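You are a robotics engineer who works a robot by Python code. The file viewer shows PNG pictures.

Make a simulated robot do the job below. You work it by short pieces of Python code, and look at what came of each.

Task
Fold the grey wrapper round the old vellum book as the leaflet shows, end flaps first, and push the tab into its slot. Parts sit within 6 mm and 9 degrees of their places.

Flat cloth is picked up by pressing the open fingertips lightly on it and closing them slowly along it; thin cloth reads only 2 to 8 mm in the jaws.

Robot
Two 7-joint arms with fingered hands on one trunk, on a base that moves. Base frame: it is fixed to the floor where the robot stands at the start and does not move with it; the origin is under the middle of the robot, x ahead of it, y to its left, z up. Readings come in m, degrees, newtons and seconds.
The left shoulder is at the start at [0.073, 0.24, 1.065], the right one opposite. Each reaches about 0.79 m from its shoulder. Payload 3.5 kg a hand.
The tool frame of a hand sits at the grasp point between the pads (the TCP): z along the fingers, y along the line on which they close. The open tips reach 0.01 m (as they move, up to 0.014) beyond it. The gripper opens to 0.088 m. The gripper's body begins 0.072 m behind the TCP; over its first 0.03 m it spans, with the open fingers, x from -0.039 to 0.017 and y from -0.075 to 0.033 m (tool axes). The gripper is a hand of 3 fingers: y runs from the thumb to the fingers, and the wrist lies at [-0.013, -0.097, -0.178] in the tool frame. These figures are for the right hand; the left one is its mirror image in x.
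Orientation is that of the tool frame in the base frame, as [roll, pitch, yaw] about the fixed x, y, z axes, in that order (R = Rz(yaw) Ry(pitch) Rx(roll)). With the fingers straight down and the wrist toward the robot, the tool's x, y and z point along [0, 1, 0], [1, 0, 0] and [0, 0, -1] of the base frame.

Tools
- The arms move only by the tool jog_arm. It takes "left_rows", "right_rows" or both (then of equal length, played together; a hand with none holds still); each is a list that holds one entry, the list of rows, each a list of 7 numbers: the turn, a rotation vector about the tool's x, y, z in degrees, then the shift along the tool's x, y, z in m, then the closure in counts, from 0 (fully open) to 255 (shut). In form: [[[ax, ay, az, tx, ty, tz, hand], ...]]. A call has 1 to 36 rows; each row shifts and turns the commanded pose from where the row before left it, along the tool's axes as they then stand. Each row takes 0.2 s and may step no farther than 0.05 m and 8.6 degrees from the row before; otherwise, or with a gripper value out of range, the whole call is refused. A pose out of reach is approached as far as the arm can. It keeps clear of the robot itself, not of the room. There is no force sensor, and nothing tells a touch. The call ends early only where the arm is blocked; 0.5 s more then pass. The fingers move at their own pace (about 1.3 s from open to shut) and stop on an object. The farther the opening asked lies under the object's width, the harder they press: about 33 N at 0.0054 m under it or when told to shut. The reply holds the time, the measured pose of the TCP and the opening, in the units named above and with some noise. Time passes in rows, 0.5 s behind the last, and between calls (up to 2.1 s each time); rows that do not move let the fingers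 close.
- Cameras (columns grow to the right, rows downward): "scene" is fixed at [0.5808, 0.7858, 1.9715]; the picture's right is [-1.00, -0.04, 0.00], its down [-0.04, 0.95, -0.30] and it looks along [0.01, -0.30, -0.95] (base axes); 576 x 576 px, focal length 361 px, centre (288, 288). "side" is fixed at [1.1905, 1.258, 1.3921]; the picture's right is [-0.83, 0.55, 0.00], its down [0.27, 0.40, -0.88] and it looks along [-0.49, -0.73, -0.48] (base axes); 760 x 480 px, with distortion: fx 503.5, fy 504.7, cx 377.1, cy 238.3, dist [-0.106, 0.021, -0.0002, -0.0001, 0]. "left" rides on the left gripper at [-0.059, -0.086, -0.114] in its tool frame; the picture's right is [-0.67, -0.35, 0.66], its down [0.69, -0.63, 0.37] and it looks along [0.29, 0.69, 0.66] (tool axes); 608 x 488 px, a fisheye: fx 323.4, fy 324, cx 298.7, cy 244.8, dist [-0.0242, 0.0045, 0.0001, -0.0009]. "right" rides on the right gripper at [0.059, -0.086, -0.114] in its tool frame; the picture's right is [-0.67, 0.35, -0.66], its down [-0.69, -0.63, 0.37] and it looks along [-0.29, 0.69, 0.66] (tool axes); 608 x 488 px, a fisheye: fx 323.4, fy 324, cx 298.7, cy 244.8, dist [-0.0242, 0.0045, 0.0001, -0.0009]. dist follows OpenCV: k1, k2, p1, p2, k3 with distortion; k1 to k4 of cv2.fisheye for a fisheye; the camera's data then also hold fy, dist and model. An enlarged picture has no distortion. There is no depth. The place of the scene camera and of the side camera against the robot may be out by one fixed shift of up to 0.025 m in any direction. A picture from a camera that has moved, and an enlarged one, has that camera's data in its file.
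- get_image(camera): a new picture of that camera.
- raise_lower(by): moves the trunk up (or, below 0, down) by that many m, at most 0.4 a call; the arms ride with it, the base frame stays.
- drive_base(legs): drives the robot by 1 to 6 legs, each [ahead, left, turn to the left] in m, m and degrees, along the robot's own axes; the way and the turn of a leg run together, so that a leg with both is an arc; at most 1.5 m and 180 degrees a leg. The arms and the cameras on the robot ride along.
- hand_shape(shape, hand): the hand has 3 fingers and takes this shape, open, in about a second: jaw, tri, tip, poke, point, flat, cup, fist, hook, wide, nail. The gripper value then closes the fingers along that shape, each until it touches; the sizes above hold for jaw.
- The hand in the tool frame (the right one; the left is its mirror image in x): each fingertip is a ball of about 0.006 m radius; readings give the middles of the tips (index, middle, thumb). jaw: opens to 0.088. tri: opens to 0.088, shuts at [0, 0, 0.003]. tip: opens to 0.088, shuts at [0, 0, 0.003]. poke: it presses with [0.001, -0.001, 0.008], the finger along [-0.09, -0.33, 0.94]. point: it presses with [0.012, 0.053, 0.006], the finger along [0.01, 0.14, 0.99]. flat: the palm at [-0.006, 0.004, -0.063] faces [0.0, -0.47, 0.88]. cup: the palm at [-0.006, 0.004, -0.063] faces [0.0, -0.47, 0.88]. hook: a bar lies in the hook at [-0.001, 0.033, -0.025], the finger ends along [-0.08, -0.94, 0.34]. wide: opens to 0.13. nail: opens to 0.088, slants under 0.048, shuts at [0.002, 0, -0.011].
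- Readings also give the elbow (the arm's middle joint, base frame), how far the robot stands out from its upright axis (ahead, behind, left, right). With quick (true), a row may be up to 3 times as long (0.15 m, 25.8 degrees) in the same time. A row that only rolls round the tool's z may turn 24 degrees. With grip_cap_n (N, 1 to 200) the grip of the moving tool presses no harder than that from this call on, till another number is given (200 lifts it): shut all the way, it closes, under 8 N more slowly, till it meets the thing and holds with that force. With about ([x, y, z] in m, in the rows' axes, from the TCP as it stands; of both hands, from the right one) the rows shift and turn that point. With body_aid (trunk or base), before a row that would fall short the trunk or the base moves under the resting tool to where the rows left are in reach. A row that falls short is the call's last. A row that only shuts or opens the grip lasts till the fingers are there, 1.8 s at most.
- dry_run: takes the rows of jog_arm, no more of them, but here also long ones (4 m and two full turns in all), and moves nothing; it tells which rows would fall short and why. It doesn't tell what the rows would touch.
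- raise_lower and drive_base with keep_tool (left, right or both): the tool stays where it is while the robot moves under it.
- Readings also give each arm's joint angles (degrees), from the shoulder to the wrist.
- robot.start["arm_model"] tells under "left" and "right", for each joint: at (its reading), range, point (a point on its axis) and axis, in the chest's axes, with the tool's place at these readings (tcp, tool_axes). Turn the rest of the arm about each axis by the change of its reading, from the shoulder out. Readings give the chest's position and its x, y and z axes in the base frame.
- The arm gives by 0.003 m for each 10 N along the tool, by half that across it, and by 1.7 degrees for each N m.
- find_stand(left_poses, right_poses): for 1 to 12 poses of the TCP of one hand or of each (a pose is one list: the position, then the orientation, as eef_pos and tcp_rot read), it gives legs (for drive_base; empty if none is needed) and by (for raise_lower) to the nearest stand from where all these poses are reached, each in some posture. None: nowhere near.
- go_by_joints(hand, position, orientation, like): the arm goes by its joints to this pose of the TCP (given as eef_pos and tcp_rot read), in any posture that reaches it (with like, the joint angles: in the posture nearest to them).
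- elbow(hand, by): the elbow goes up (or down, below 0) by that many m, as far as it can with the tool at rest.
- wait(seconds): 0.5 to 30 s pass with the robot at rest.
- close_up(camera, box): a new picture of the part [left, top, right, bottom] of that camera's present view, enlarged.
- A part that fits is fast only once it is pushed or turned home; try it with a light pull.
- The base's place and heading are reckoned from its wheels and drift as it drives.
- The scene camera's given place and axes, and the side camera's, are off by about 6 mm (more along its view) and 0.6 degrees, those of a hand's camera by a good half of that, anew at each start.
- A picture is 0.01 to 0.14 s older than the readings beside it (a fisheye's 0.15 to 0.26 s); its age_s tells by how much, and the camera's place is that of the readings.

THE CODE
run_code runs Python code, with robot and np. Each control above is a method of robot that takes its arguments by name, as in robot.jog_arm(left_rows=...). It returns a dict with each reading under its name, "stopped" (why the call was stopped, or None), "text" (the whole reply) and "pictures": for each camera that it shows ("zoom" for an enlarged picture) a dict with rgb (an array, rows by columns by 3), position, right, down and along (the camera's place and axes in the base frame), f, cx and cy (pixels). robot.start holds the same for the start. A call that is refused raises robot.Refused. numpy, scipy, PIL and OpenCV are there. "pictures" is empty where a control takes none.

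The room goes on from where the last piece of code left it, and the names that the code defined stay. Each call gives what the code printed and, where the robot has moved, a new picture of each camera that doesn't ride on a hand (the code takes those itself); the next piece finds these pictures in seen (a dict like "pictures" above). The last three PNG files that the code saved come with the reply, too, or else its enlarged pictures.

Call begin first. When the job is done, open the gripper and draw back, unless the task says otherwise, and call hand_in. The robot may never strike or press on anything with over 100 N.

Request:
begin()

```text
The code runs in /workdir/runs/start0.
t: 0.0
left_eef_pos: [0.3018, 0.3596, 1.181]
left_tcp_rot: [179.9, 0.1, 90.0]
left_opening: 0.0878
left_shape: jaw
left_fingertips: [[-0.0055, 0.0493, 0.0023], [0.0093, 0.0497, 0.0035], [0.0004, -0.0498, 0.0015]]
left_joint angles: [-27.7, 100.5, 104.8, 119.1, 163.5, -136.8, 93.0]
left_elbow: [0.0848, 0.5272, 1.1514]
right_eef_pos: [0.4407, 0.0326, 1.0894]
right_tcp_rot: [-179.9, 0.1, 90.1]
right_opening: 0.0875
right_shape: jaw
right_fingertips: [[0.0051, 0.0491, 0.0024], [-0.009, 0.0497, 0.0034], [0.0, -0.0498, 0.0008]]
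right_joint angles: [142.9, 43.9, -85.2, 108.9, -117.6, 101.1, -115.5]
right_elbow: [0.3227, -0.2675, 1.2896]
trunk travel left (down, up): [-0.151, 0.303]
robot x, y, heading: [0.0011, 0.0006, 0.0]
stands out: [0.505, 0.234, 0.6, 0.321]
chest position: [0.0459, 0.0015, 1.068]
chest axes: [[0.9702, -0.0004, -0.2422], [0.0, 1.0, -0.0015], [0.2422, 0.0015, 0.9702]]
at 0 s; pictures: scene, side
```

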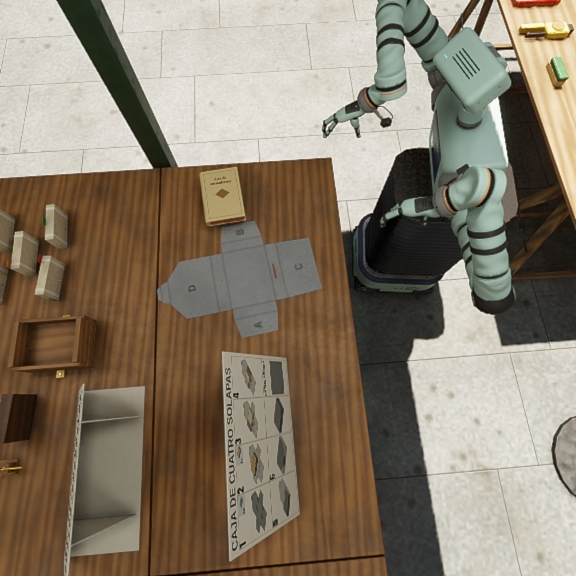

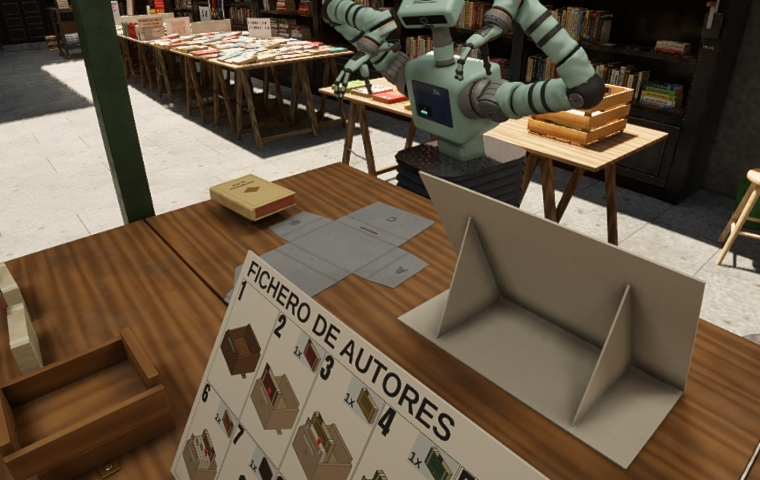

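```python
from PIL import Image
import cv2
def save(p,name):
    Image.fromarray(np.asarray(p['rgb']).astype(np.uint8)).save(name)
r=robot.close_up(camera='scene',box=[200,345,320,465]); z1=r['pictures']['zoom']
r=robot.close_up(camera='scene',box=[200,450,320,570]); z2=r['pictures']['zoom']
r=robot.close_up(camera='scene',box=[145,160,335,350]); z3=r['pictures']['zoom']
print(z1['rgb'].shape, r['text'])
Image.fromarray(np.rot90(z1['rgb'],-1)).save('a.png');Image.fromarray(np.rot90(z2['rgb'],-1)).save('b.png');save(z3,'c.png')
print(robot.start.keys()); print(robot.start['arm_model'])
```

```text
(576, 576, 3) 3.03 times; it has an f, cx and cy of its own
dict_keys(['stopped', 'text', 't', 'left_eef_pos', 'left_tcp_rot', 'left_opening', 'left_shape', 'left_fingertips', 'left_joint angles', 'left_elbow', 'right_eef_pos', 'right_tcp_rot', 'right_opening', 'right_shape', 'right_fingertips', 'right_joint angles', 'right_elbow', 'trunk travel left (down, up)', 'robot x, y, heading', 'stands out', 'chest position', 'chest axes', 'pictures', 'arm_model'])
{'left': {'at': [-27.69, 100.54, 104.76, 119.05, 163.47, -136.85, 93.05], 'range': [[-66.0, 170.0], [-23.0, 147.0], [-147.0, 147.0], [2.0, 144.0], [-164.0, 164.0], [-164.0, 164.0], [-172.0, 172.0]], 'point': [[0.0367, 0.1714, 0.0009], [0.0274, 0.2381, 0.0032], [0.0225, 0.3266, 0.0209], [0.0173, 0.5277, 0.0901], [0.0388, 0.4919, 0.1765], [0.081, 0.3688, 0.3209], [0.1239, 0.3688, 0.2864]], 'axis': [[0.0012, -0.9549, -0.2969], [0.8867, 0.1383, -0.4412], [0.0547, -0.9789, -0.1969], [0.9744, 0.0954, -0.2036], [-0.2172, 0.6334, -0.7428], [-0.9318, 0.0484, -0.3597], [-0.7789, -0.0002, 0.6272]], 'slides': [False, False, False, False, False, False, False], 'tcp': [0.2184, 0.3563, 0.1721], 'tool_axes': [[0.0016, 1.0, 0.0023], [0.9696,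 -0.0021, 0.2446], [0.2446, 0.0019, -0.9696]]}, 'right': {'at': [142.94, 43.9, -85.2, 108.9, -117.58, 101.11, -115.48], 'range': [[-66.0, 170.0], [-23.0, 147.0], [-147.0, 147.0], [2.0, 144.0], [-164.0, 164.0], [-164.0, 164.0], [-172.0, 172.0]], 'point': [[0.0368, -0.1746, 0.0004], [0.0488, -0.2315, 0.0346], [0.0972, -0.2513, 0.1082], [0.2161, -0.2696, 0.2837], [0.2343, -0.176, 0.2941], [0.2378, 0.0164, 0.2664], [0.2806, 0.0165, 0.2319]], 'axis': [[-0.0005, -0.9558, 0.2941], [0.7996, -0.177, -0.5738], [0.5362, -0.2198, 0.815], [-0.8194, 0.0962, 0.5651], [0.0179, 0.9897, -0.1424], [-0.1023, 0.3746, -0.9215], [0.7781, 0.0022, -0.6282]], 'slides': [False, False, False, False, False, False, False], 'tcp': [0.375, 0.0296, 0.1176], 'tool_axes': [[-0.001, 1.0, 0.0024], [0.9699, 0.0004, 0.2433], [0.2433, 0.0025, -0.9699]]}}
at 0 s; pictures: a.png, b.png, c.png
```

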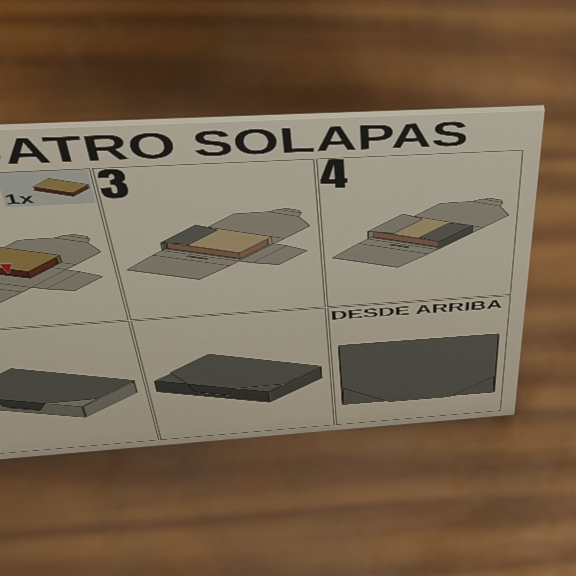

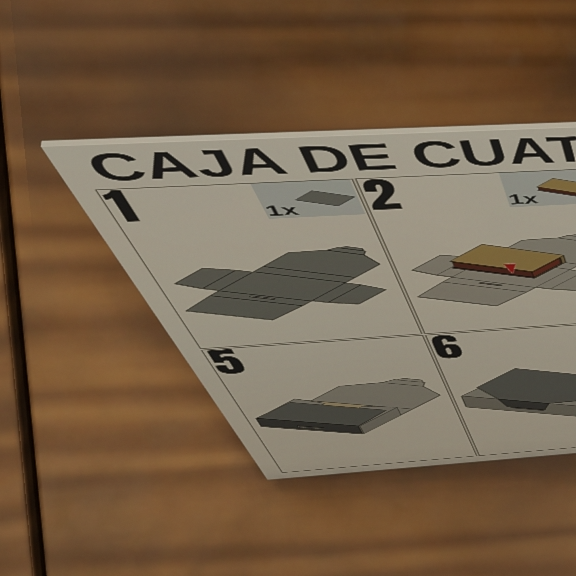

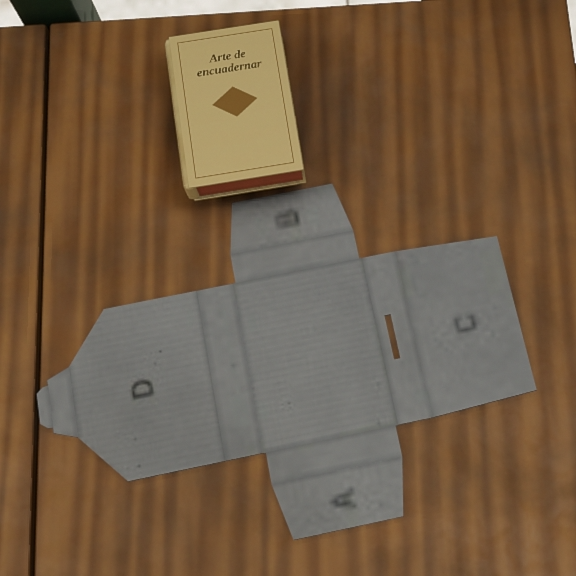

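```python
S=robot.start['pictures']['scene']; SD=robot.start['pictures']['side']
print({k:v for k,v in S.items() if k!='rgb'}); print({k:v for k,v in SD.items() if k!='rgb'})
print({k:v for k,v in z3.items() if k!='rgb'})
def proj(p,X):
    X=np.asarray(X,float); d=X-np.array(p['position'])
    x=d@np.array(p['right']); y=d@np.array(p['down']); z=d@np.array(p['along'])
    a=x/z;b=y/z
    dist=p.get('dist'); fx=p['f']; fy=p.get('fy',fx)
    if dist is not None and p.get('model','')=='fisheye':
        r=np.sqrt(x*x+y*y)+1e-12; th=np.arctan2(r,z)
        thd=th*(1+dist[0]*th**2+dist[1]*th**4+dist[2]*th**6+dist[3]*th**8)
        a=thd*x/r;b=thd*y/r
    elif dist is not None:
        k1,k2,p1,p2,k3=dist; r2=a*a+b*b; s=1+k1*r2+k2*r2**2+k3*r2**3
        a,b=a*s+2*p1*a*b+p2*(r2+2*a*a), b*s+p1*(r2+2*b*b)+2*p2*a*b
    return np.stack([fx*a+p['cx'],fy*b+p['cy']],-1)
def ray(p,uv):
    fx=p['f']; fy=p.get('fy',fx); dist=p.get('dist')
    K=np.array([[fx,0,p['cx']],[0,fy,p['cy']],[0,0,1.]])
    if dist is not None and p.get('model','')=='fisheye':
        a=(uv[0]-p['cx'])/fx;b=(uv[1]-p['cy'])/fy; thd=np.hypot(a,b)+1e-12; th=thd
        for _ in range(20): th=thd/(1+dist[0]*th**2+dist[1]*th**4+dist[2]*th**6+dist[3]*th**8)
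        v=np.array([np.sin(th)*a/thd,np.sin(th)*b/thd,np.cos(th)])
    elif dist is not None:
        q=cv2.undistortPoints(np.array([[uv]],float),K,np.array(dist,float))[0,0]; v=np.array([q[0],q[1],1])
    else: v=np.array([(uv[0]-p['cx'])/fx,(uv[1]-p['cy'])/fy,1])
    d=v[0]*np.array(p['right'])+v[1]*np.array(p['down'])+v[2]*np.array(p['along'])
    return np.array(p['position'],float),d/np.linalg.norm(d)
def onz(p,uv,z):
    o,d=ray(p,uv); return o+d*(z-o[2])/d[2]
def tri(*obs):
    A=np.zeros((3,3));b=np.zeros(3);rs=[]
    for p,uv in obs:
        o,d=ray(p,uv);M=np.eye(3)-np.outer(d,d);A+=M;b+=M@o;rs.append((o,M))
    X=np.linalg.solve(A,b); return X,[round(float(np.linalg.norm(M@(X-o))),4) for o,M in rs]
# leaflet
quad=np.float32([[230,559],[222.5,352],[286,357.5],[299.5,516]])
W,H=1500,900
Hm=cv2.getPerspectiveTransform(np.float32([[0,0],[W,0],[W,H],[0,H]]),quad)
uu,vv=np.meshgrid(np.arange(W),np.arange(H))
q=cv2.perspectiveTransform(np.stack([uu,vv],-1).reshape(-1,1,2).astype(np.float32),Hm).reshape(H,W,2)
dirs=((q[...,0:1]-S['cx'])/S['f'])*np.array(S['right'])+((q[...,1:2]-S['cy'])/S['f'])*np.array(S['down'])+np.array(S['along'])
Xs=np.array(S['position'])+dirs
out=np.zeros((H,W,3),np.uint8)
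for y0 in (345,410,475):
    z=robot.close_up(camera='scene',box=[212,y0,308,y0+96])['pictures']['zoom']
    m=proj(z,Xs).astype(np.float32); im=cv2.remap(z['rgb'],m[...,0],m[...,1],cv2.INTER_CUBIC)
    ok=(m[...,0]>2)&(m[...,0]<573)&(m[...,1]>2)&(m[...,1]<573); out[ok]=im[ok]
Image.fromarray(out).save('a.png')
z4=robot.close_up(camera='side',box=[200,150,450,310])['pictures']['zoom']; save(z4,'b.png')
z5=robot.close_up(camera='side',box=[195,160,315,236])['pictures']['zoom']; save(z5,'c.png')
```

```text
{'position': array([0.5808, 0.7858, 1.9715]), 'right': array([-0.9992, -0.0397,  0.    ]), 'down': array([-0.0378,  0.9535, -0.2989]), 'along': array([ 0.0119, -0.2987, -0.9543]), 'f': 360.7, 'cx': 288.0, 'cy': 288.0, 'age_s': 0.07}
{'position': array([1.1905, 1.258 , 1.3921]), 'right': array([-0.8327,  0.5537,  0.    ]), 'down': array([ 0.2654,  0.3991, -0.8776]), 'along': array([-0.4859, -0.7309, -0.4793]), 'f': 503.5, 'cx': 377.1, 'cy': 238.3, 'fy': 504.7, 'dist': array([-1.06e-01,  2.10e-02, -2.00e-04, -1.00e-04,  0.00e+00]), 'model': 'radial', 'age_s': 0.11}
{'position': array([0.5808, 0.7858, 1.9715]), 'right': array([-0.9992, -0.0397,  0.    ]), 'down': array([-0.0378,  0.9535, -0.2989]), 'along': array([ 0.0119, -0.2987, -0.9543]), 'f': 1093.4, 'cx': 433.5, 'cy': 388.0, 'age_s': 0.07}
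at 0 s; pictures: a.png, b.png, c.png
```

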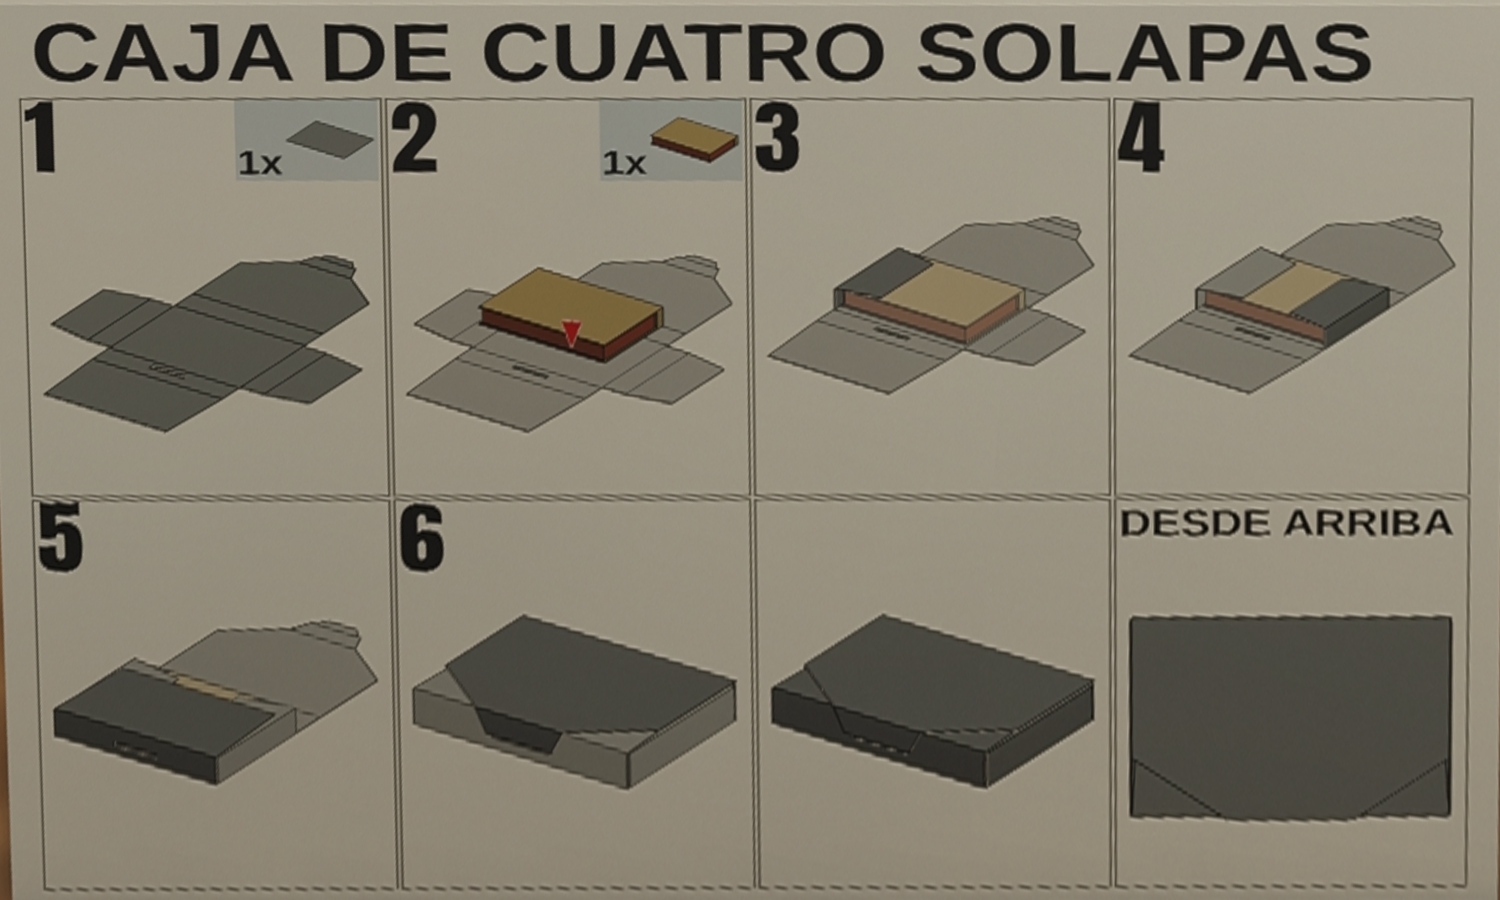

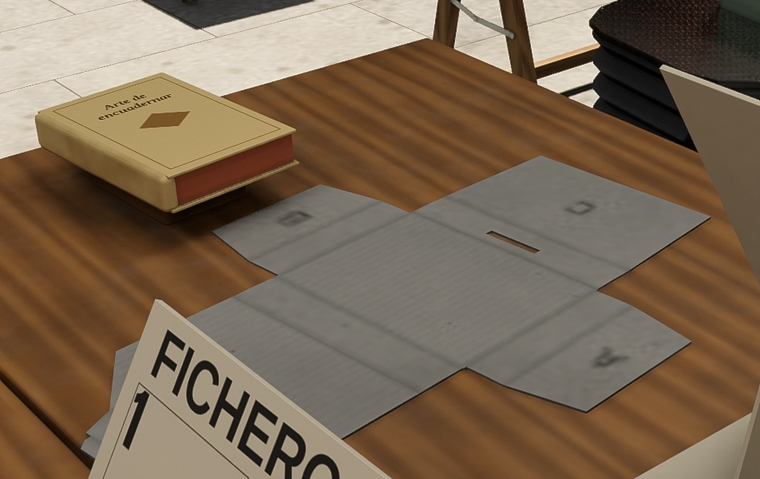

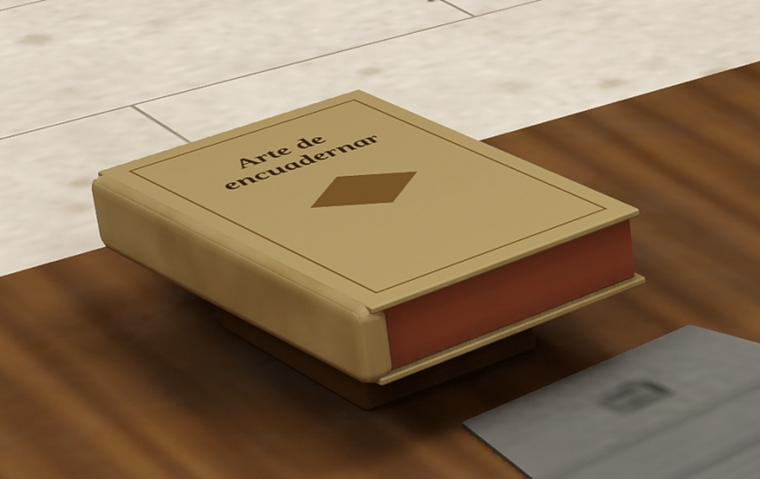

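```python
prs={'C-':((497,236),(541,156)),'C+':((536,389),(710,216)),'A near':((403,516),(691,342)),'A far':((294,539),(586,410)),'B near':((332,184),(321,185)),'B far':((232,203),(212,231)),
'b n-':((360,258),(412,212)),'b n+':((398,425),(598,290)),'b f+':((267,453),(466,367)),'b f-':((234,283),(277,274)),
'bk n-':((279,21),(163,72)),'bk n+':((303,169),(296,128))}
for k,(a,b) in prs.items(): 
    X,e=tri((z3,a),(z4,b)); print(k,X.round(4),e)
for c in ('left','right'):
    p=robot.get_image(camera=c)['pictures'][c]; save(p,c+'.png'); print({k:v for k,v in p.items() if k!='rgb'})
z6=robot.close_up(camera='scene',box=[175,150,271,246])['pictures']['zoom']; save(z6,'c.png')
```

```text
C- [0.5265 0.2556 0.8466] [0.0054, 0.0054]
C+ [0.4813 0.4352 0.8495] [0.005, 0.005]
A near [0.6171 0.579  0.8499] [0.0055, 0.0055]
A far [0.7274 0.6078 0.8511] [0.0059, 0.0059]
B near [0.7153 0.1986 0.8463] [0.0067, 0.0067]
B far [0.8267 0.2274 0.8468] [0.0071, 0.0071]
b n- [0.6779 0.2901 0.8482] [0.0066, 0.0066]
b n+ [0.6268 0.4813 0.8485] [0.0057, 0.0057]
b f+ [0.7631 0.5173 0.8486] [0.0059, 0.0059]
b f- [0.815  0.326  0.8491] [0.0068, 0.0068]
bk n- [0.7818 0.0271 0.9079] [0.0064, 0.0064]
bk n+ [0.7403 0.2152 0.9109] [0.0061, 0.0061]
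{'position': array([0.2166, 0.3014, 1.2932]), 'right': array([-0.3504, -0.6711, -0.6535]), 'down': array([-0.6279,  0.686 , -0.3678]), 'along': array([ 0.695 ,  0.2814, -0.6616]), 'f': 323.4, 'cx': 298.7, 'cy': 244.8, 'fy': 324.0, 'dist': array([-0.0242,  0.0045,  0.0001, -0.0009]), 'model': 'fisheye', 'age_s': 0.218}
{'position': array([0.3558, 0.091 , 1.2018]), 'right': array([ 0.3492, -0.6692,  0.6559]), 'down': array([-0.6287, -0.6863, -0.3655]), 'along': array([ 0.6947, -0.2847, -0.6605]), 'f': 323.4, 'cx': 298.7, 'cy': 244.8, 'fy': 324.0, 'dist': array([-0.0242,  0.0045,  0.0001, -0.0009]), 'model': 'fisheye', 'age_s': 0.202}
at 0 s; pictures: left.png, right.png, c.png
```

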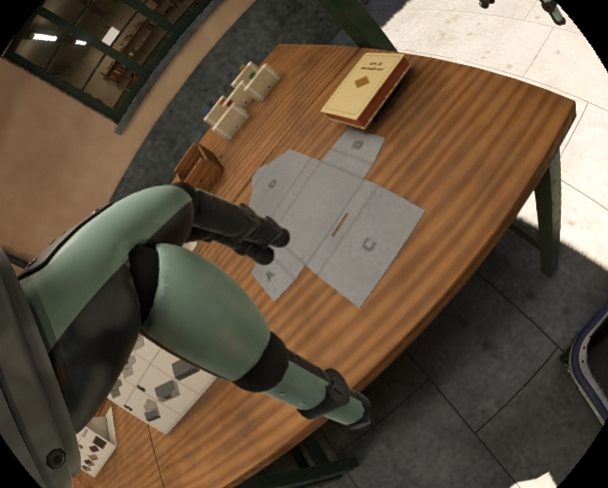

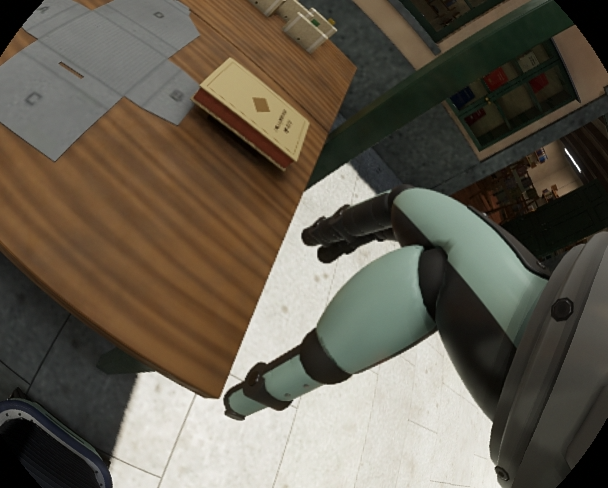

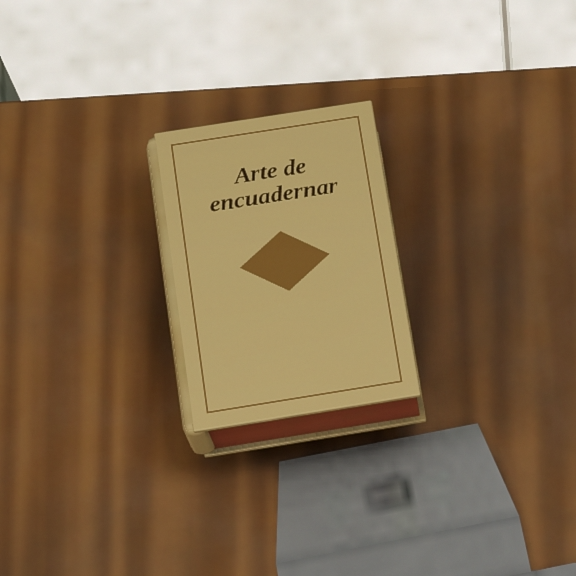

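```python
L0=robot.get_image(camera='left')['pictures']['left']; R0=robot.get_image(camera='right')['pictures']['right']
print(tri((L0,(425,211)),(R0,(55,160))), tri((L0,(384,137)),(R0,(178,125))), tri((L0,(369,180)),(R0,(123,96))), tri((L0,(575,100)),(R0,(219,398))))
def ortho(p,x0,x1,y0,y1,z,s=1000,M=None):
    # image up = +x, left=+y
    xs=np.arange(x1,x0,-1/s); ys=np.arange(y1,y0,-1/s)
    Y,X=np.meshgrid(ys,xs); P=np.stack([X,Y,np.full_like(X,z)],-1)
    if M is not None: P=P@M[:3,:3].T+M[:3,3]
    m=proj(p,P).astype(np.float32)
    return cv2.remap(np.asarray(p['rgb']),m[...,0],m[...,1],cv2.INTER_CUBIC)
def grid(im,x0,x1,y0,y1,s,step=0.1,col=(255,255,0)):
    im=im.copy()
    for x in np.arange(np.ceil(x0/step)*step,x1,step):
        v=int(round((x1-x)*s)); cv2.line(im,(0,v),(8,v),col,1); cv2.putText(im,'%.3g'%round(x,4),(10,v+4),0,0.4,col,1)
        for y in np.arange(np.ceil(y0/step)*step,y1,step):
            u=int(round((y1-y)*s)); cv2.drawMarker(im,(u,v),col,cv2.MARKER_CROSS,5,1)
    for y in np.arange(np.ceil(y0/step)*step,y1,step):
        u=int(round((y1-y)*s)); cv2.putText(im,'%.3g'%round(y,4),(u-12,12),0,0.4,col,1)
    return im
im=grid(ortho(S,-0.3,1.4,-0.4,1.3,0.848,600),-0.3,1.4,-0.4,1.3,600); Image.fromarray(im).save('a.png')
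zz=robot.close_up(camera='left',box=[240,110,440,310])['pictures']['zoom']; save(zz,'b.png')
zz2=robot.close_up(camera='right',box=[170,40,330,180])['pictures']['zoom']; save(zz2,'c.png')
```

```text
(array([0.51655492, 0.2663013 , 0.86269563]), [0.001, 0.001]) (array([0.70611886, 0.21018158, 0.86444091]), [0.0013, 0.0013]) (array([0.65651825, 0.29550664, 0.86706692]), [0.0041, 0.0041]) (array([ 0.43941697, -0.05885765,  0.87009432]), [0.0024, 0.0024])
at 0 s; pictures: a.png, b.png, c.png
```

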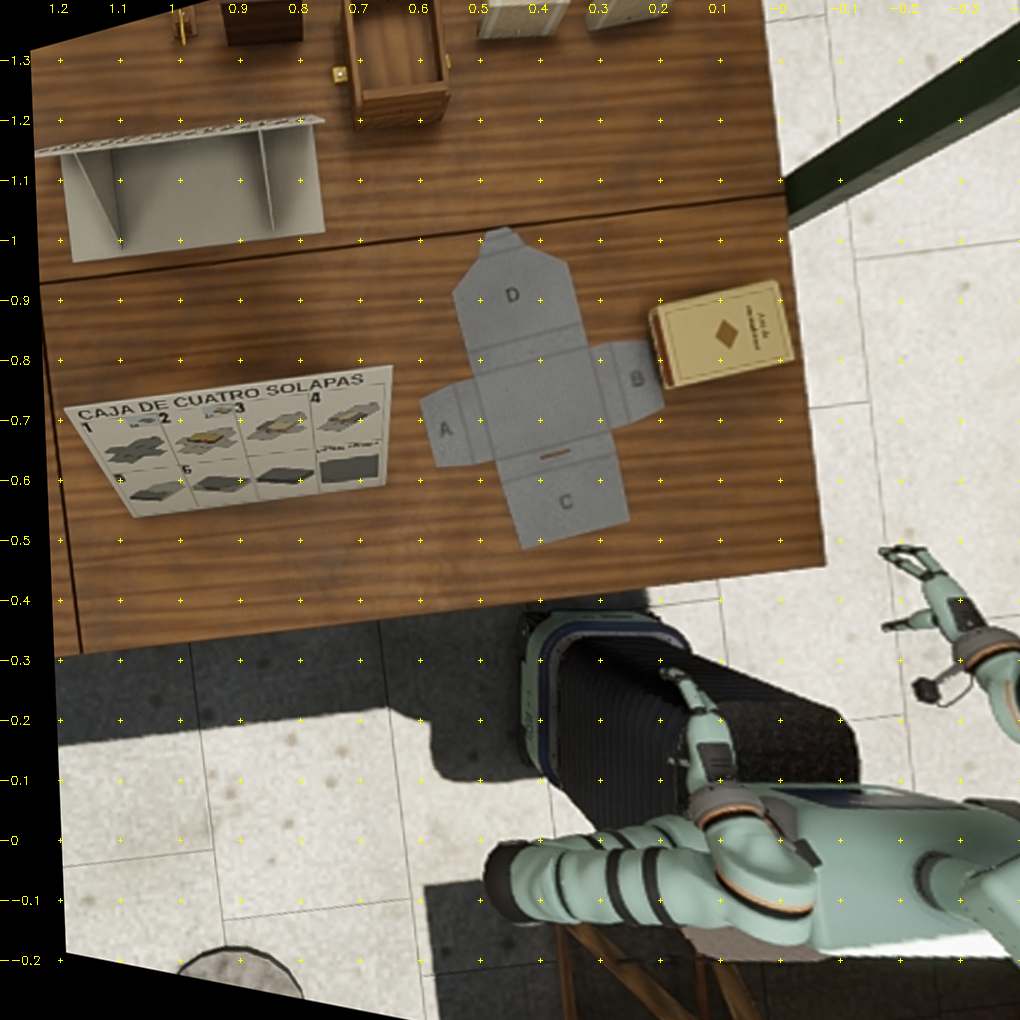

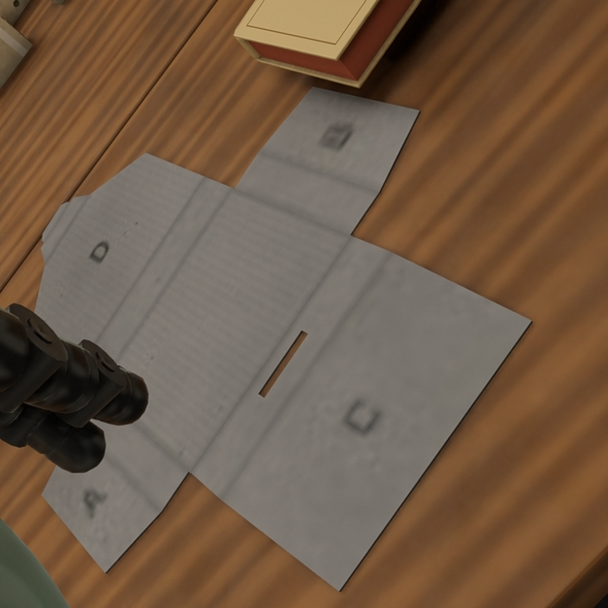

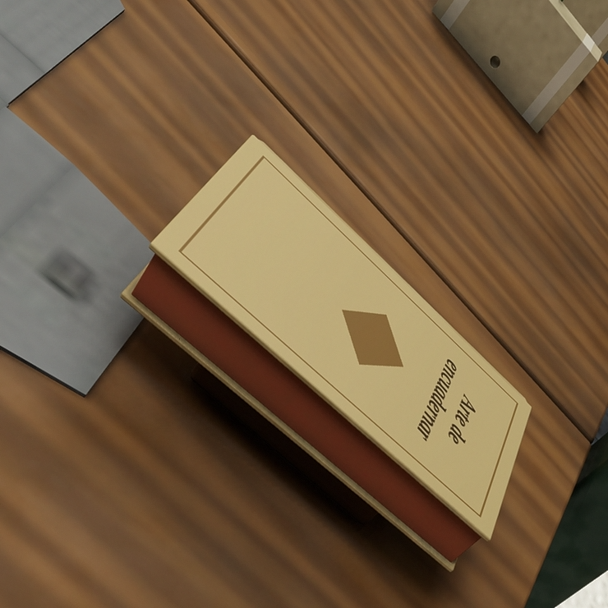

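```python
zs=robot.close_up(camera='scene',box=[330,100,530,300])['pictures']['zoom']; save(zs,'a.png')
zd=robot.close_up(camera='side',box=[320,0,620,230])['pictures']['zoom']; save(zd,'b.png')
p=robot.get_image(camera='left')['pictures']['left']
zf=robot.close_up(camera='left',box=[200,190,400,440])['pictures']['zoom']; save(zf,'c.png')
```

```text
at 0 s; pictures: a.png, b.png, c.png
```

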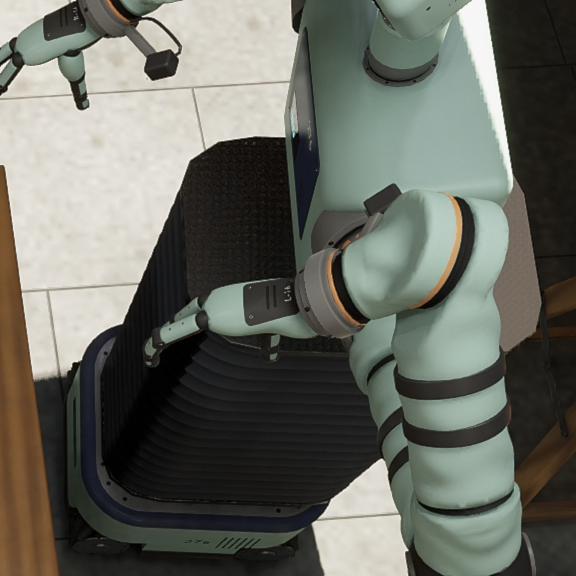

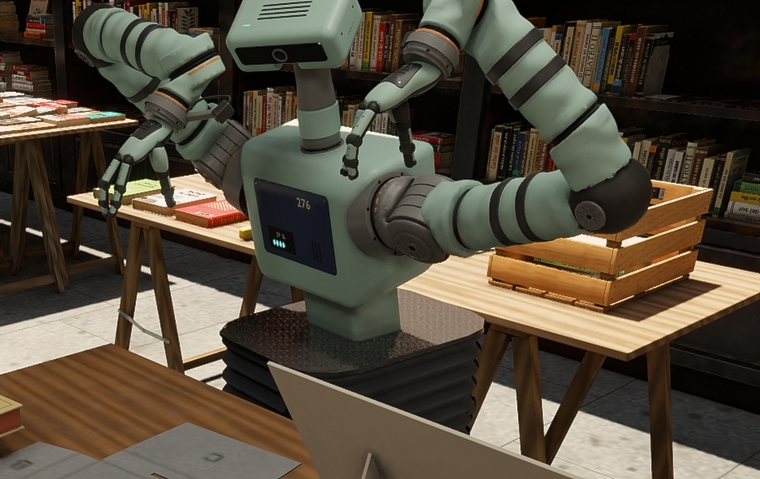

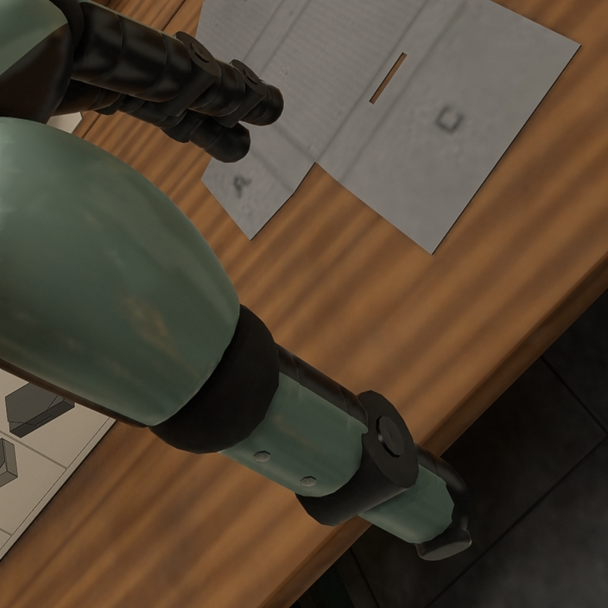

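```python
print(tri((zs,(189,162)),(zd,(221,333))), tri((zs,(218,141)),(zd,(238,318))))
for z in (0.05,0.2): print(onz(zs,(68,440),z), onz(zs,(200,552),z), onz(zs,(100,470),z))
from scipy.spatial.transform import Rotation as Rot, Slerp
from scipy.optimize import least_squares
ST=dict(robot.start)
def upd(r):
    for k,v in r.items():
        if k not in('pictures',): ST[k]=v
    if r.get('stopped'): print('STOPPED:',r['stopped'])
    return r
def Rm(rpy): return Rot.from_euler('xyz',rpy,degrees=True).as_matrix()
def rpy(R): return Rot.from_matrix(R).as_euler('xyz',degrees=True)
def pose(h): return np.array(ST[h+'_eef_pos'],float),Rm(ST[h+'_tcp_rot'])
def Rax(ax,deg): 
    ax=np.array(ax,float); return Rot.from_rotvec(ax/np.linalg.norm(ax)*np.radians(deg)).as_matrix()
RD=np.array([[0,1,0],[1,0,0],[0,0,-1.]]).T
AM=robot.start['arm_model']
def fk(h,q,chest=None):
    m=AM[h]; T=np.eye(4); pts=[]
    for i in range(7):
        p=np.array(m['point'][i]); R=Rax(m['axis'][i],q[i]-m['at'][i])
        pts.append(T[:3,:3]@p+T[:3,3])
        Ti=np.eye(4);Ti[:3,:3]=R;Ti[:3,3]=p-R@p; T=T@Ti
    P=T[:3,:3]@np.array(m['tcp'])+T[:3,3]; R=T[:3,:3]@np.array(m['tool_axes']).T
    cp,ca=chest if chest else (np.array(ST['chest position']),np.array(ST['chest axes']).T)
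    return cp+ca@P, ca@R, np.array([cp+ca@p for p in pts])
for h in('left','right'):
    P,R,pts=fk(h,ST[h+'_joint angles']); print(P,rpy(R)); print(pts.round(3)); print(((pts-P)@R).round(3)[4:])
def po(p,R): return list(map(float,p))+list(map(float,rpy(R)))
Rw=Rax([0,0,1],14.8); O=np.array([0.715,0.41,0.86])
lp=[po(O+Rw@[0,0.2,0.01],Rw@RD),po(O+Rw@[0.25,0.1,0.01],Rw@RD),po(O+Rw@[-0.22,0.0,0.01],Rw@RD),po([0.795,0.235,0.9],Rw@RD)]
rp=[po(O+Rw@[0,-0.2,0.01],Rw@RD),po(O+Rw@[0.25,-0.1,0.01],Rw@RD),po(O+Rw@[-0.22,0.0,0.01],Rw@RD),po([0.84,0.05,0.9],Rw@RD)]
print(robot.find_stand(left_poses=lp,right_poses=rp)['text'])
```

```text
(array([ 0.19743596, -0.12848637,  0.79301068]), [0.0053, 0.0053]) (array([ 0.15913726, -0.14181306,  0.81227941]), [0.0124, 0.0124])
[ 0.23555145 -0.04294659  0.05      ] [-0.0158687   0.18118378  0.05      ] [0.17315061 0.0188695  0.05      ]
[0.26250294 0.02174869 0.2       ] [0.03070965 0.22838255 0.2       ] [0.20497336 0.07873917 0.2       ]
[0.29921421 0.35779683 1.18143988] [ 1.79849092e+02 -4.51795245e-03  8.98115542e+01]
[[0.082 0.173 1.06 ]
 [0.073 0.24  1.064]
 [0.073 0.328 1.082]
 [0.084 0.529 1.15 ]
 [0.126 0.494 1.229]
 [0.202 0.371 1.359]
 [0.235 0.371 1.315]]
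[[ 0.135 -0.173 -0.048]
 [ 0.013 -0.097 -0.178]
 [ 0.013 -0.064 -0.134]]
[0.43833633 0.03107684 1.09101618] [ 1.79949370e+02 -4.65077264e-02  9.00380222e+01]
[[ 0.082 -0.173  1.06 ]
 [ 0.102 -0.23   1.09 ]
 [ 0.166 -0.25   1.15 ]
 [ 0.324 -0.268  1.291]
 [ 0.345 -0.174  1.297]
 [ 0.341  0.018  1.269]
 [ 0.374  0.018  1.225]]
[[-0.205 -0.094 -0.206]
 [-0.013 -0.097 -0.178]
 [-0.013 -0.064 -0.134]]
legs: None
by: None
at 0 s; pictures: scene, side
```

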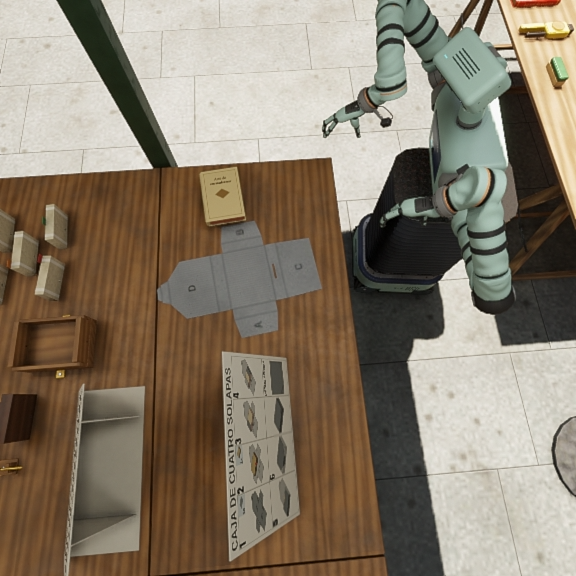

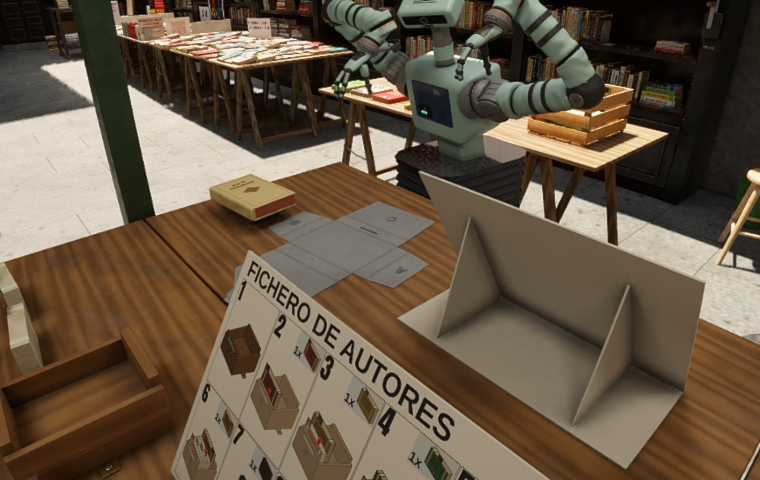

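```python
print('leaflet top',tri((S,(222.5,352)),(SD,(420,172))), tri((S,(230,559)),(SD,(704,283))))
print('leaflet bottom',onz(S,(286,357.5),0.85),onz(S,(299.5,516),0.85))
r=upd(robot.raise_lower(by=0.08)); print(r['text'])
r=upd(robot.drive_base(legs=[[0.10,0.22,7]])); print(r['text'])
```

```text
leaflet top (array([0.73621575, 0.6850413 , 1.11183657]), [0.0052, 0.0052]) (array([0.68422667, 1.09794606, 1.11396503]), [0.0038, 0.0038])
leaflet bottom [0.5920572  0.65861076 0.85      ] [0.53778323 1.08278966 0.85      ]
t: 1.5
left_eef_pos: [0.3036, 0.3596, 1.2588]
left_tcp_rot: [179.9, 0.2, 90.0]
left_opening: 0.0878
left_shape: jaw
left_fingertips: [[-0.0055, 0.0493, 0.0023], [0.0093, 0.0497, 0.0035], [0.0004, -0.0498, 0.0015]]
left_joint angles: [-13.0, 102.7, 78.5, 117.7, 154.8, -128.8, 86.2]
left_elbow: [0.0623, 0.5263, 1.2437]
right_eef_pos: [0.4414, 0.0334, 1.1675]
right_tcp_rot: [-179.7, 0.2, 90.0]
right_opening: 0.0876
right_shape: jaw
right_fingertips: [[0.0051, 0.0491, 0.0024], [-0.009, 0.0497, 0.0034], [0.0, -0.0498, 0.0008]]
right_joint angles: [138.9, 41.5, -92.7, 104.1, -112.2, 90.7, -115.4]
right_elbow: [0.2858, -0.2585, 1.3899]
trunk travel left (down, up): [-0.231, 0.223]
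robot x, y, heading: [0.001, 0.0006, 0.0]
stands out: [0.506, 0.23, 0.599, 0.315]
chest position: [0.0106, 0.0011, 1.1553]
chest axes: [[0.9909, -0.0002, -0.1343], [0.0, 1.0, -0.0015], [0.1343, 0.0015, 0.9909]]
t: 3.9
left_eef_pos: [0.3409, 0.6197, 1.2598]
left_tcp_rot: [-180.0, 0.1, 97.0]
left_opening: 0.0878
left_shape: jaw
left_fingertips: [[-0.0055, 0.0493, 0.0023], [0.0093, 0.0497, 0.0035], [0.0004, -0.0498, 0.0015]]
left_joint angles: [-13.0, 102.9, 78.8, 117.8, 155.2, -129.2, 86.7]
left_elbow: [0.0821, 0.7571, 1.2411]
right_eef_pos: [0.5179, 0.3121, 1.1693]
right_tcp_rot: [-179.8, -0.1, 96.8]
right_opening: 0.0876
right_shape: jaw
right_fingertips: [[0.0051, 0.0491, 0.0024], [-0.009, 0.0497, 0.0034], [0.0, -0.0498, 0.0008]]
right_joint angles: [139.0, 41.7, -92.5, 104.3, -112.2, 90.7, -115.2]
right_elbow: [0.3958, 0.0001, 1.3861]
trunk travel left (down, up): [-0.232, 0.223]
robot x, y, heading: [0.0803, 0.2245, 7.0]
stands out: [0.505, 0.253, 0.6, 0.315]
chest position: [0.0955, 0.2301, 1.1557]
chest axes: [[0.9836, 0.1199, -0.1345], [-0.1213, 0.9926, -0.0022], [0.1332, 0.0185, 0.9909]]
at 4 s; pictures: scene, side
```

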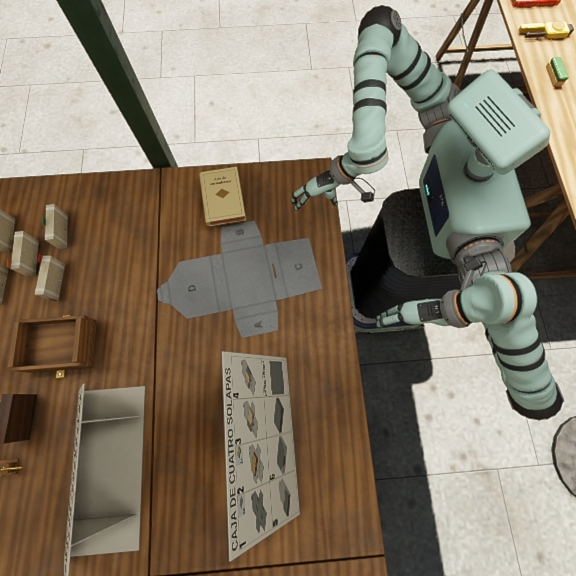

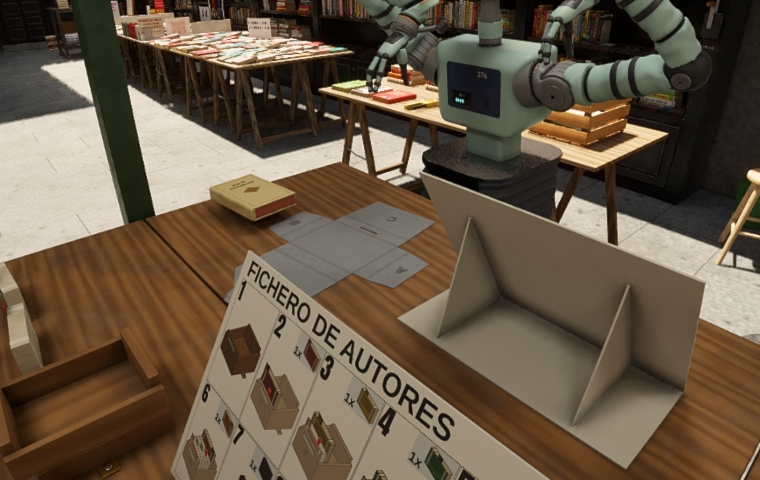

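```python
r=upd(robot.drive_base(legs=[[0.085,0.03,0]])); print(r['robot x, y, heading'])
r=upd(robot.raise_lower(by=-0.08)); print(r['text'])
zs=robot.close_up(camera='scene',box=[290,140,490,340])['pictures']['zoom']; save(zs,'a.png')
for c in ('left','right'):
    p=robot.get_image(camera=c)['pictures'][c]; save(p,c+'.png')
```

```text
[0.1638, 0.2668, 7.1]
t: 7.2
left_eef_pos: [0.4183, 0.6565, 1.1812]
left_tcp_rot: [179.8, 0.1, 96.8]
left_opening: 0.0878
left_shape: jaw
left_fingertips: [[-0.0055, 0.0493, 0.0023], [0.0093, 0.0497, 0.0035], [0.0004, -0.0498, 0.0015]]
left_joint angles: [-20.4, 100.5, 98.5, 119.4, 164.5, -138.5, 94.9]
left_elbow: [0.1872, 0.8015, 1.1467]
right_eef_pos: [0.5951, 0.3497, 1.0909]
right_tcp_rot: [-180.0, -0.1, 96.9]
right_opening: 0.0876
right_shape: jaw
right_fingertips: [[0.0051, 0.0491, 0.0024], [-0.009, 0.0497, 0.0034], [0.0, -0.0498, 0.0008]]
right_joint angles: [148.6, 44.0, -92.3, 109.1, -110.7, 93.2, -112.4]
right_elbow: [0.4972, 0.0411, 1.3116]
trunk travel left (down, up): [-0.151, 0.303]
robot x, y, heading: [0.1635, 0.2666, 7.1]
stands out: [0.503, 0.261, 0.6, 0.321]
chest position: [0.2069, 0.2715, 1.0711]
chest axes: [[0.964, 0.1164, -0.2393], [-0.1202, 0.9927, -0.0013], [0.2374, 0.03, 0.971]]
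at 7 s; pictures: scene, side, a.png, left.png, right.png
```

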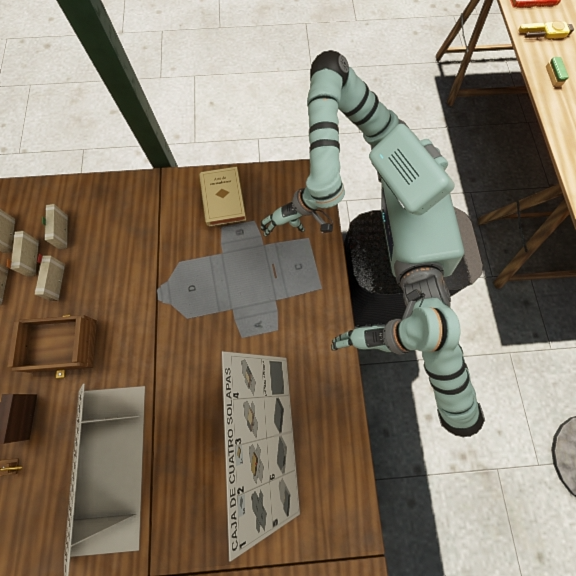

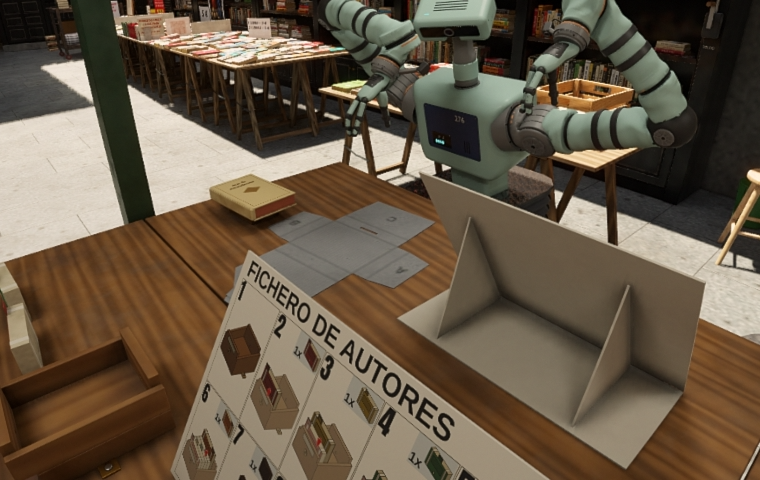

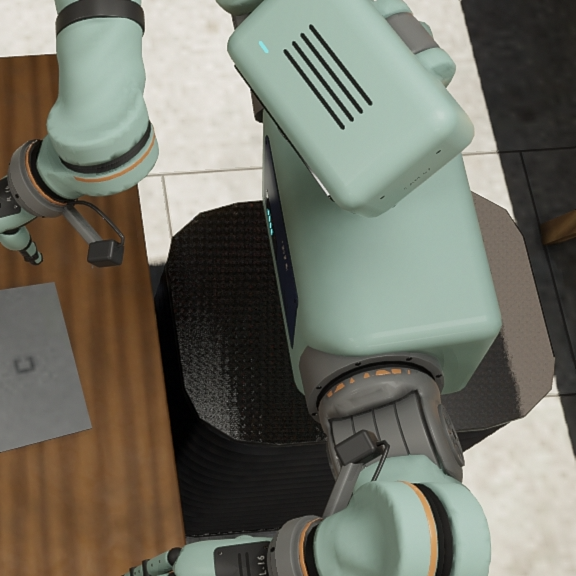

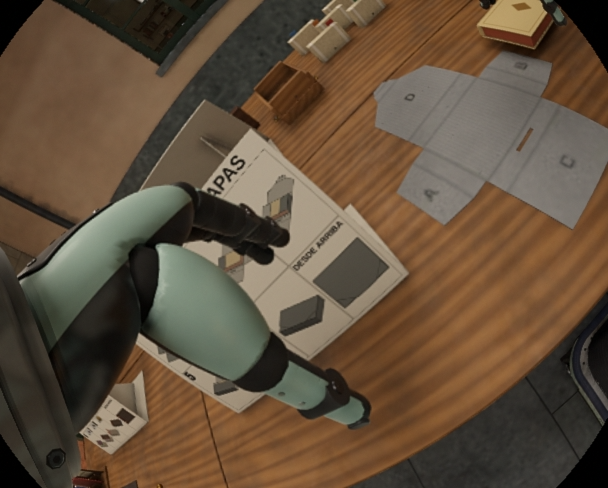

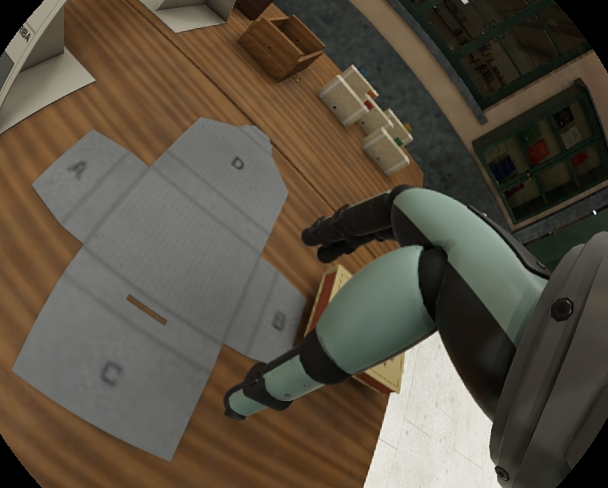

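```python
CMD={}; GR={'left':0,'right':0}
def sync(h=None):
    for k in ([h] if h else ['left','right']): CMD[k]=pose(k)
sync()
def mkrows(h,wps,ns,start=None,g0=None):
    p0,R0=start if start else CMD[h]; g=GR[h] if g0 is None else g0; rows=[];poses=[]
    pc,Rc=p0,R0
    for w,n in zip(wps,ns):
        p1=np.array(w[0],float) if w[0] is not None else p0; R1=w[1] if len(w)>1 and w[1] is not None else R0
        g1=w[2] if len(w)>2 and w[2] is not None else g
        rv=Rot.from_matrix(R0.T@R1).as_rotvec()
        for i in range(1,n+1):
            f=i/n; p=p0+(p1-p0)*f; R=R0@Rot.from_rotvec(rv*f).as_matrix()
            a=np.degrees(Rot.from_matrix(Rc.T@R).as_rotvec()); t=Rc.T@(p-pc)
            gg=float(round(g+(g1-g)*f))
            rows.append([*map(float,a),*map(float,t),gg]); poses.append((p,R,gg)); pc,Rc=p,R
        p0,R0,g=p1,R1,g1
    return rows,poses
def nsteps(h,wps,ds,da):
    p0,R0=CMD[h]; ns=[]
    for w in wps:
        p1=np.array(w[0],float) if w[0] is not None else p0; R1=w[1] if len(w)>1 and w[1] is not None else R0
        ns.append(max(1,int(np.ceil(np.linalg.norm(p1-p0)/ds-1e-6)),int(np.ceil(np.degrees(Rot.from_matrix(R0.T@R1).magnitude())/da-1e-6)))); p0,R0=p1,R1
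    return ns
def rep(h):
    p,R=pose(h); pc,Rc=CMD[h]
    print(h,'pos',p.round(4),'err mm',((p-pc)*1000).round(1),'rot err',np.degrees(Rot.from_matrix(R@Rc.T).as_rotvec()).round(1),'open',ST[h+'_opening'],'q',ST[h+'_joint angles'],'elb',ST[h+'_elbow'])
def move(left=None,right=None,ds=0.03,da=6,dry=False,quiet=False,**kw):
    W={h:(w if isinstance(w,list) else [w]) for h,w in(('left',left),('right',right)) if w is not None}
    ns=np.max([nsteps(h,w,ds,da) for h,w in W.items()],axis=0)
    RP={h:mkrows(h,w,ns) for h,w in W.items()}
    N=int(sum(ns))
    if dry:
        r=robot.dry_run(**{h+'_rows':[RP[h][0][:36]] for h in W}); print(N,r['text']); return r
    for i in range(0,N,36):
        r=upd(robot.jog_arm(**{h+'_rows':[RP[h][0][i:i+36]] for h in W},**kw))
        for h in W:
            p,R,g=RP[h][1][min(i+36,N)-1]; CMD[h]=(p,R); GR[h]=g
        if r.get('stopped'):
            print(r['text'].split('left_eef_pos')[0])
            for h in W: rep(h); sync(h)
            return False
    if not quiet:
        for h in W: rep(h)
    return True
def dry(left=None,right=None,ds=0.1,da=15): return move(left,right,ds=ds,da=da,dry=True)
def cam(c,name=None):
    p=robot.get_image(camera=c)['pictures'][c]
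    if name: save(p,name)
    return p
def zoom(c,box,name=None):
    p=robot.close_up(camera=c,box=[int(b) for b in box])['pictures']['zoom']
    if name: save(p,name)
    return p
z=zoom('left',[240,190,440,390],'a.png')
z=zoom('right',[0,100,330,470],'b.png')
z=zoom('left',[360,30,608,240],'c.png')
```

```text
at 7 s; pictures: a.png, b.png, c.png
```

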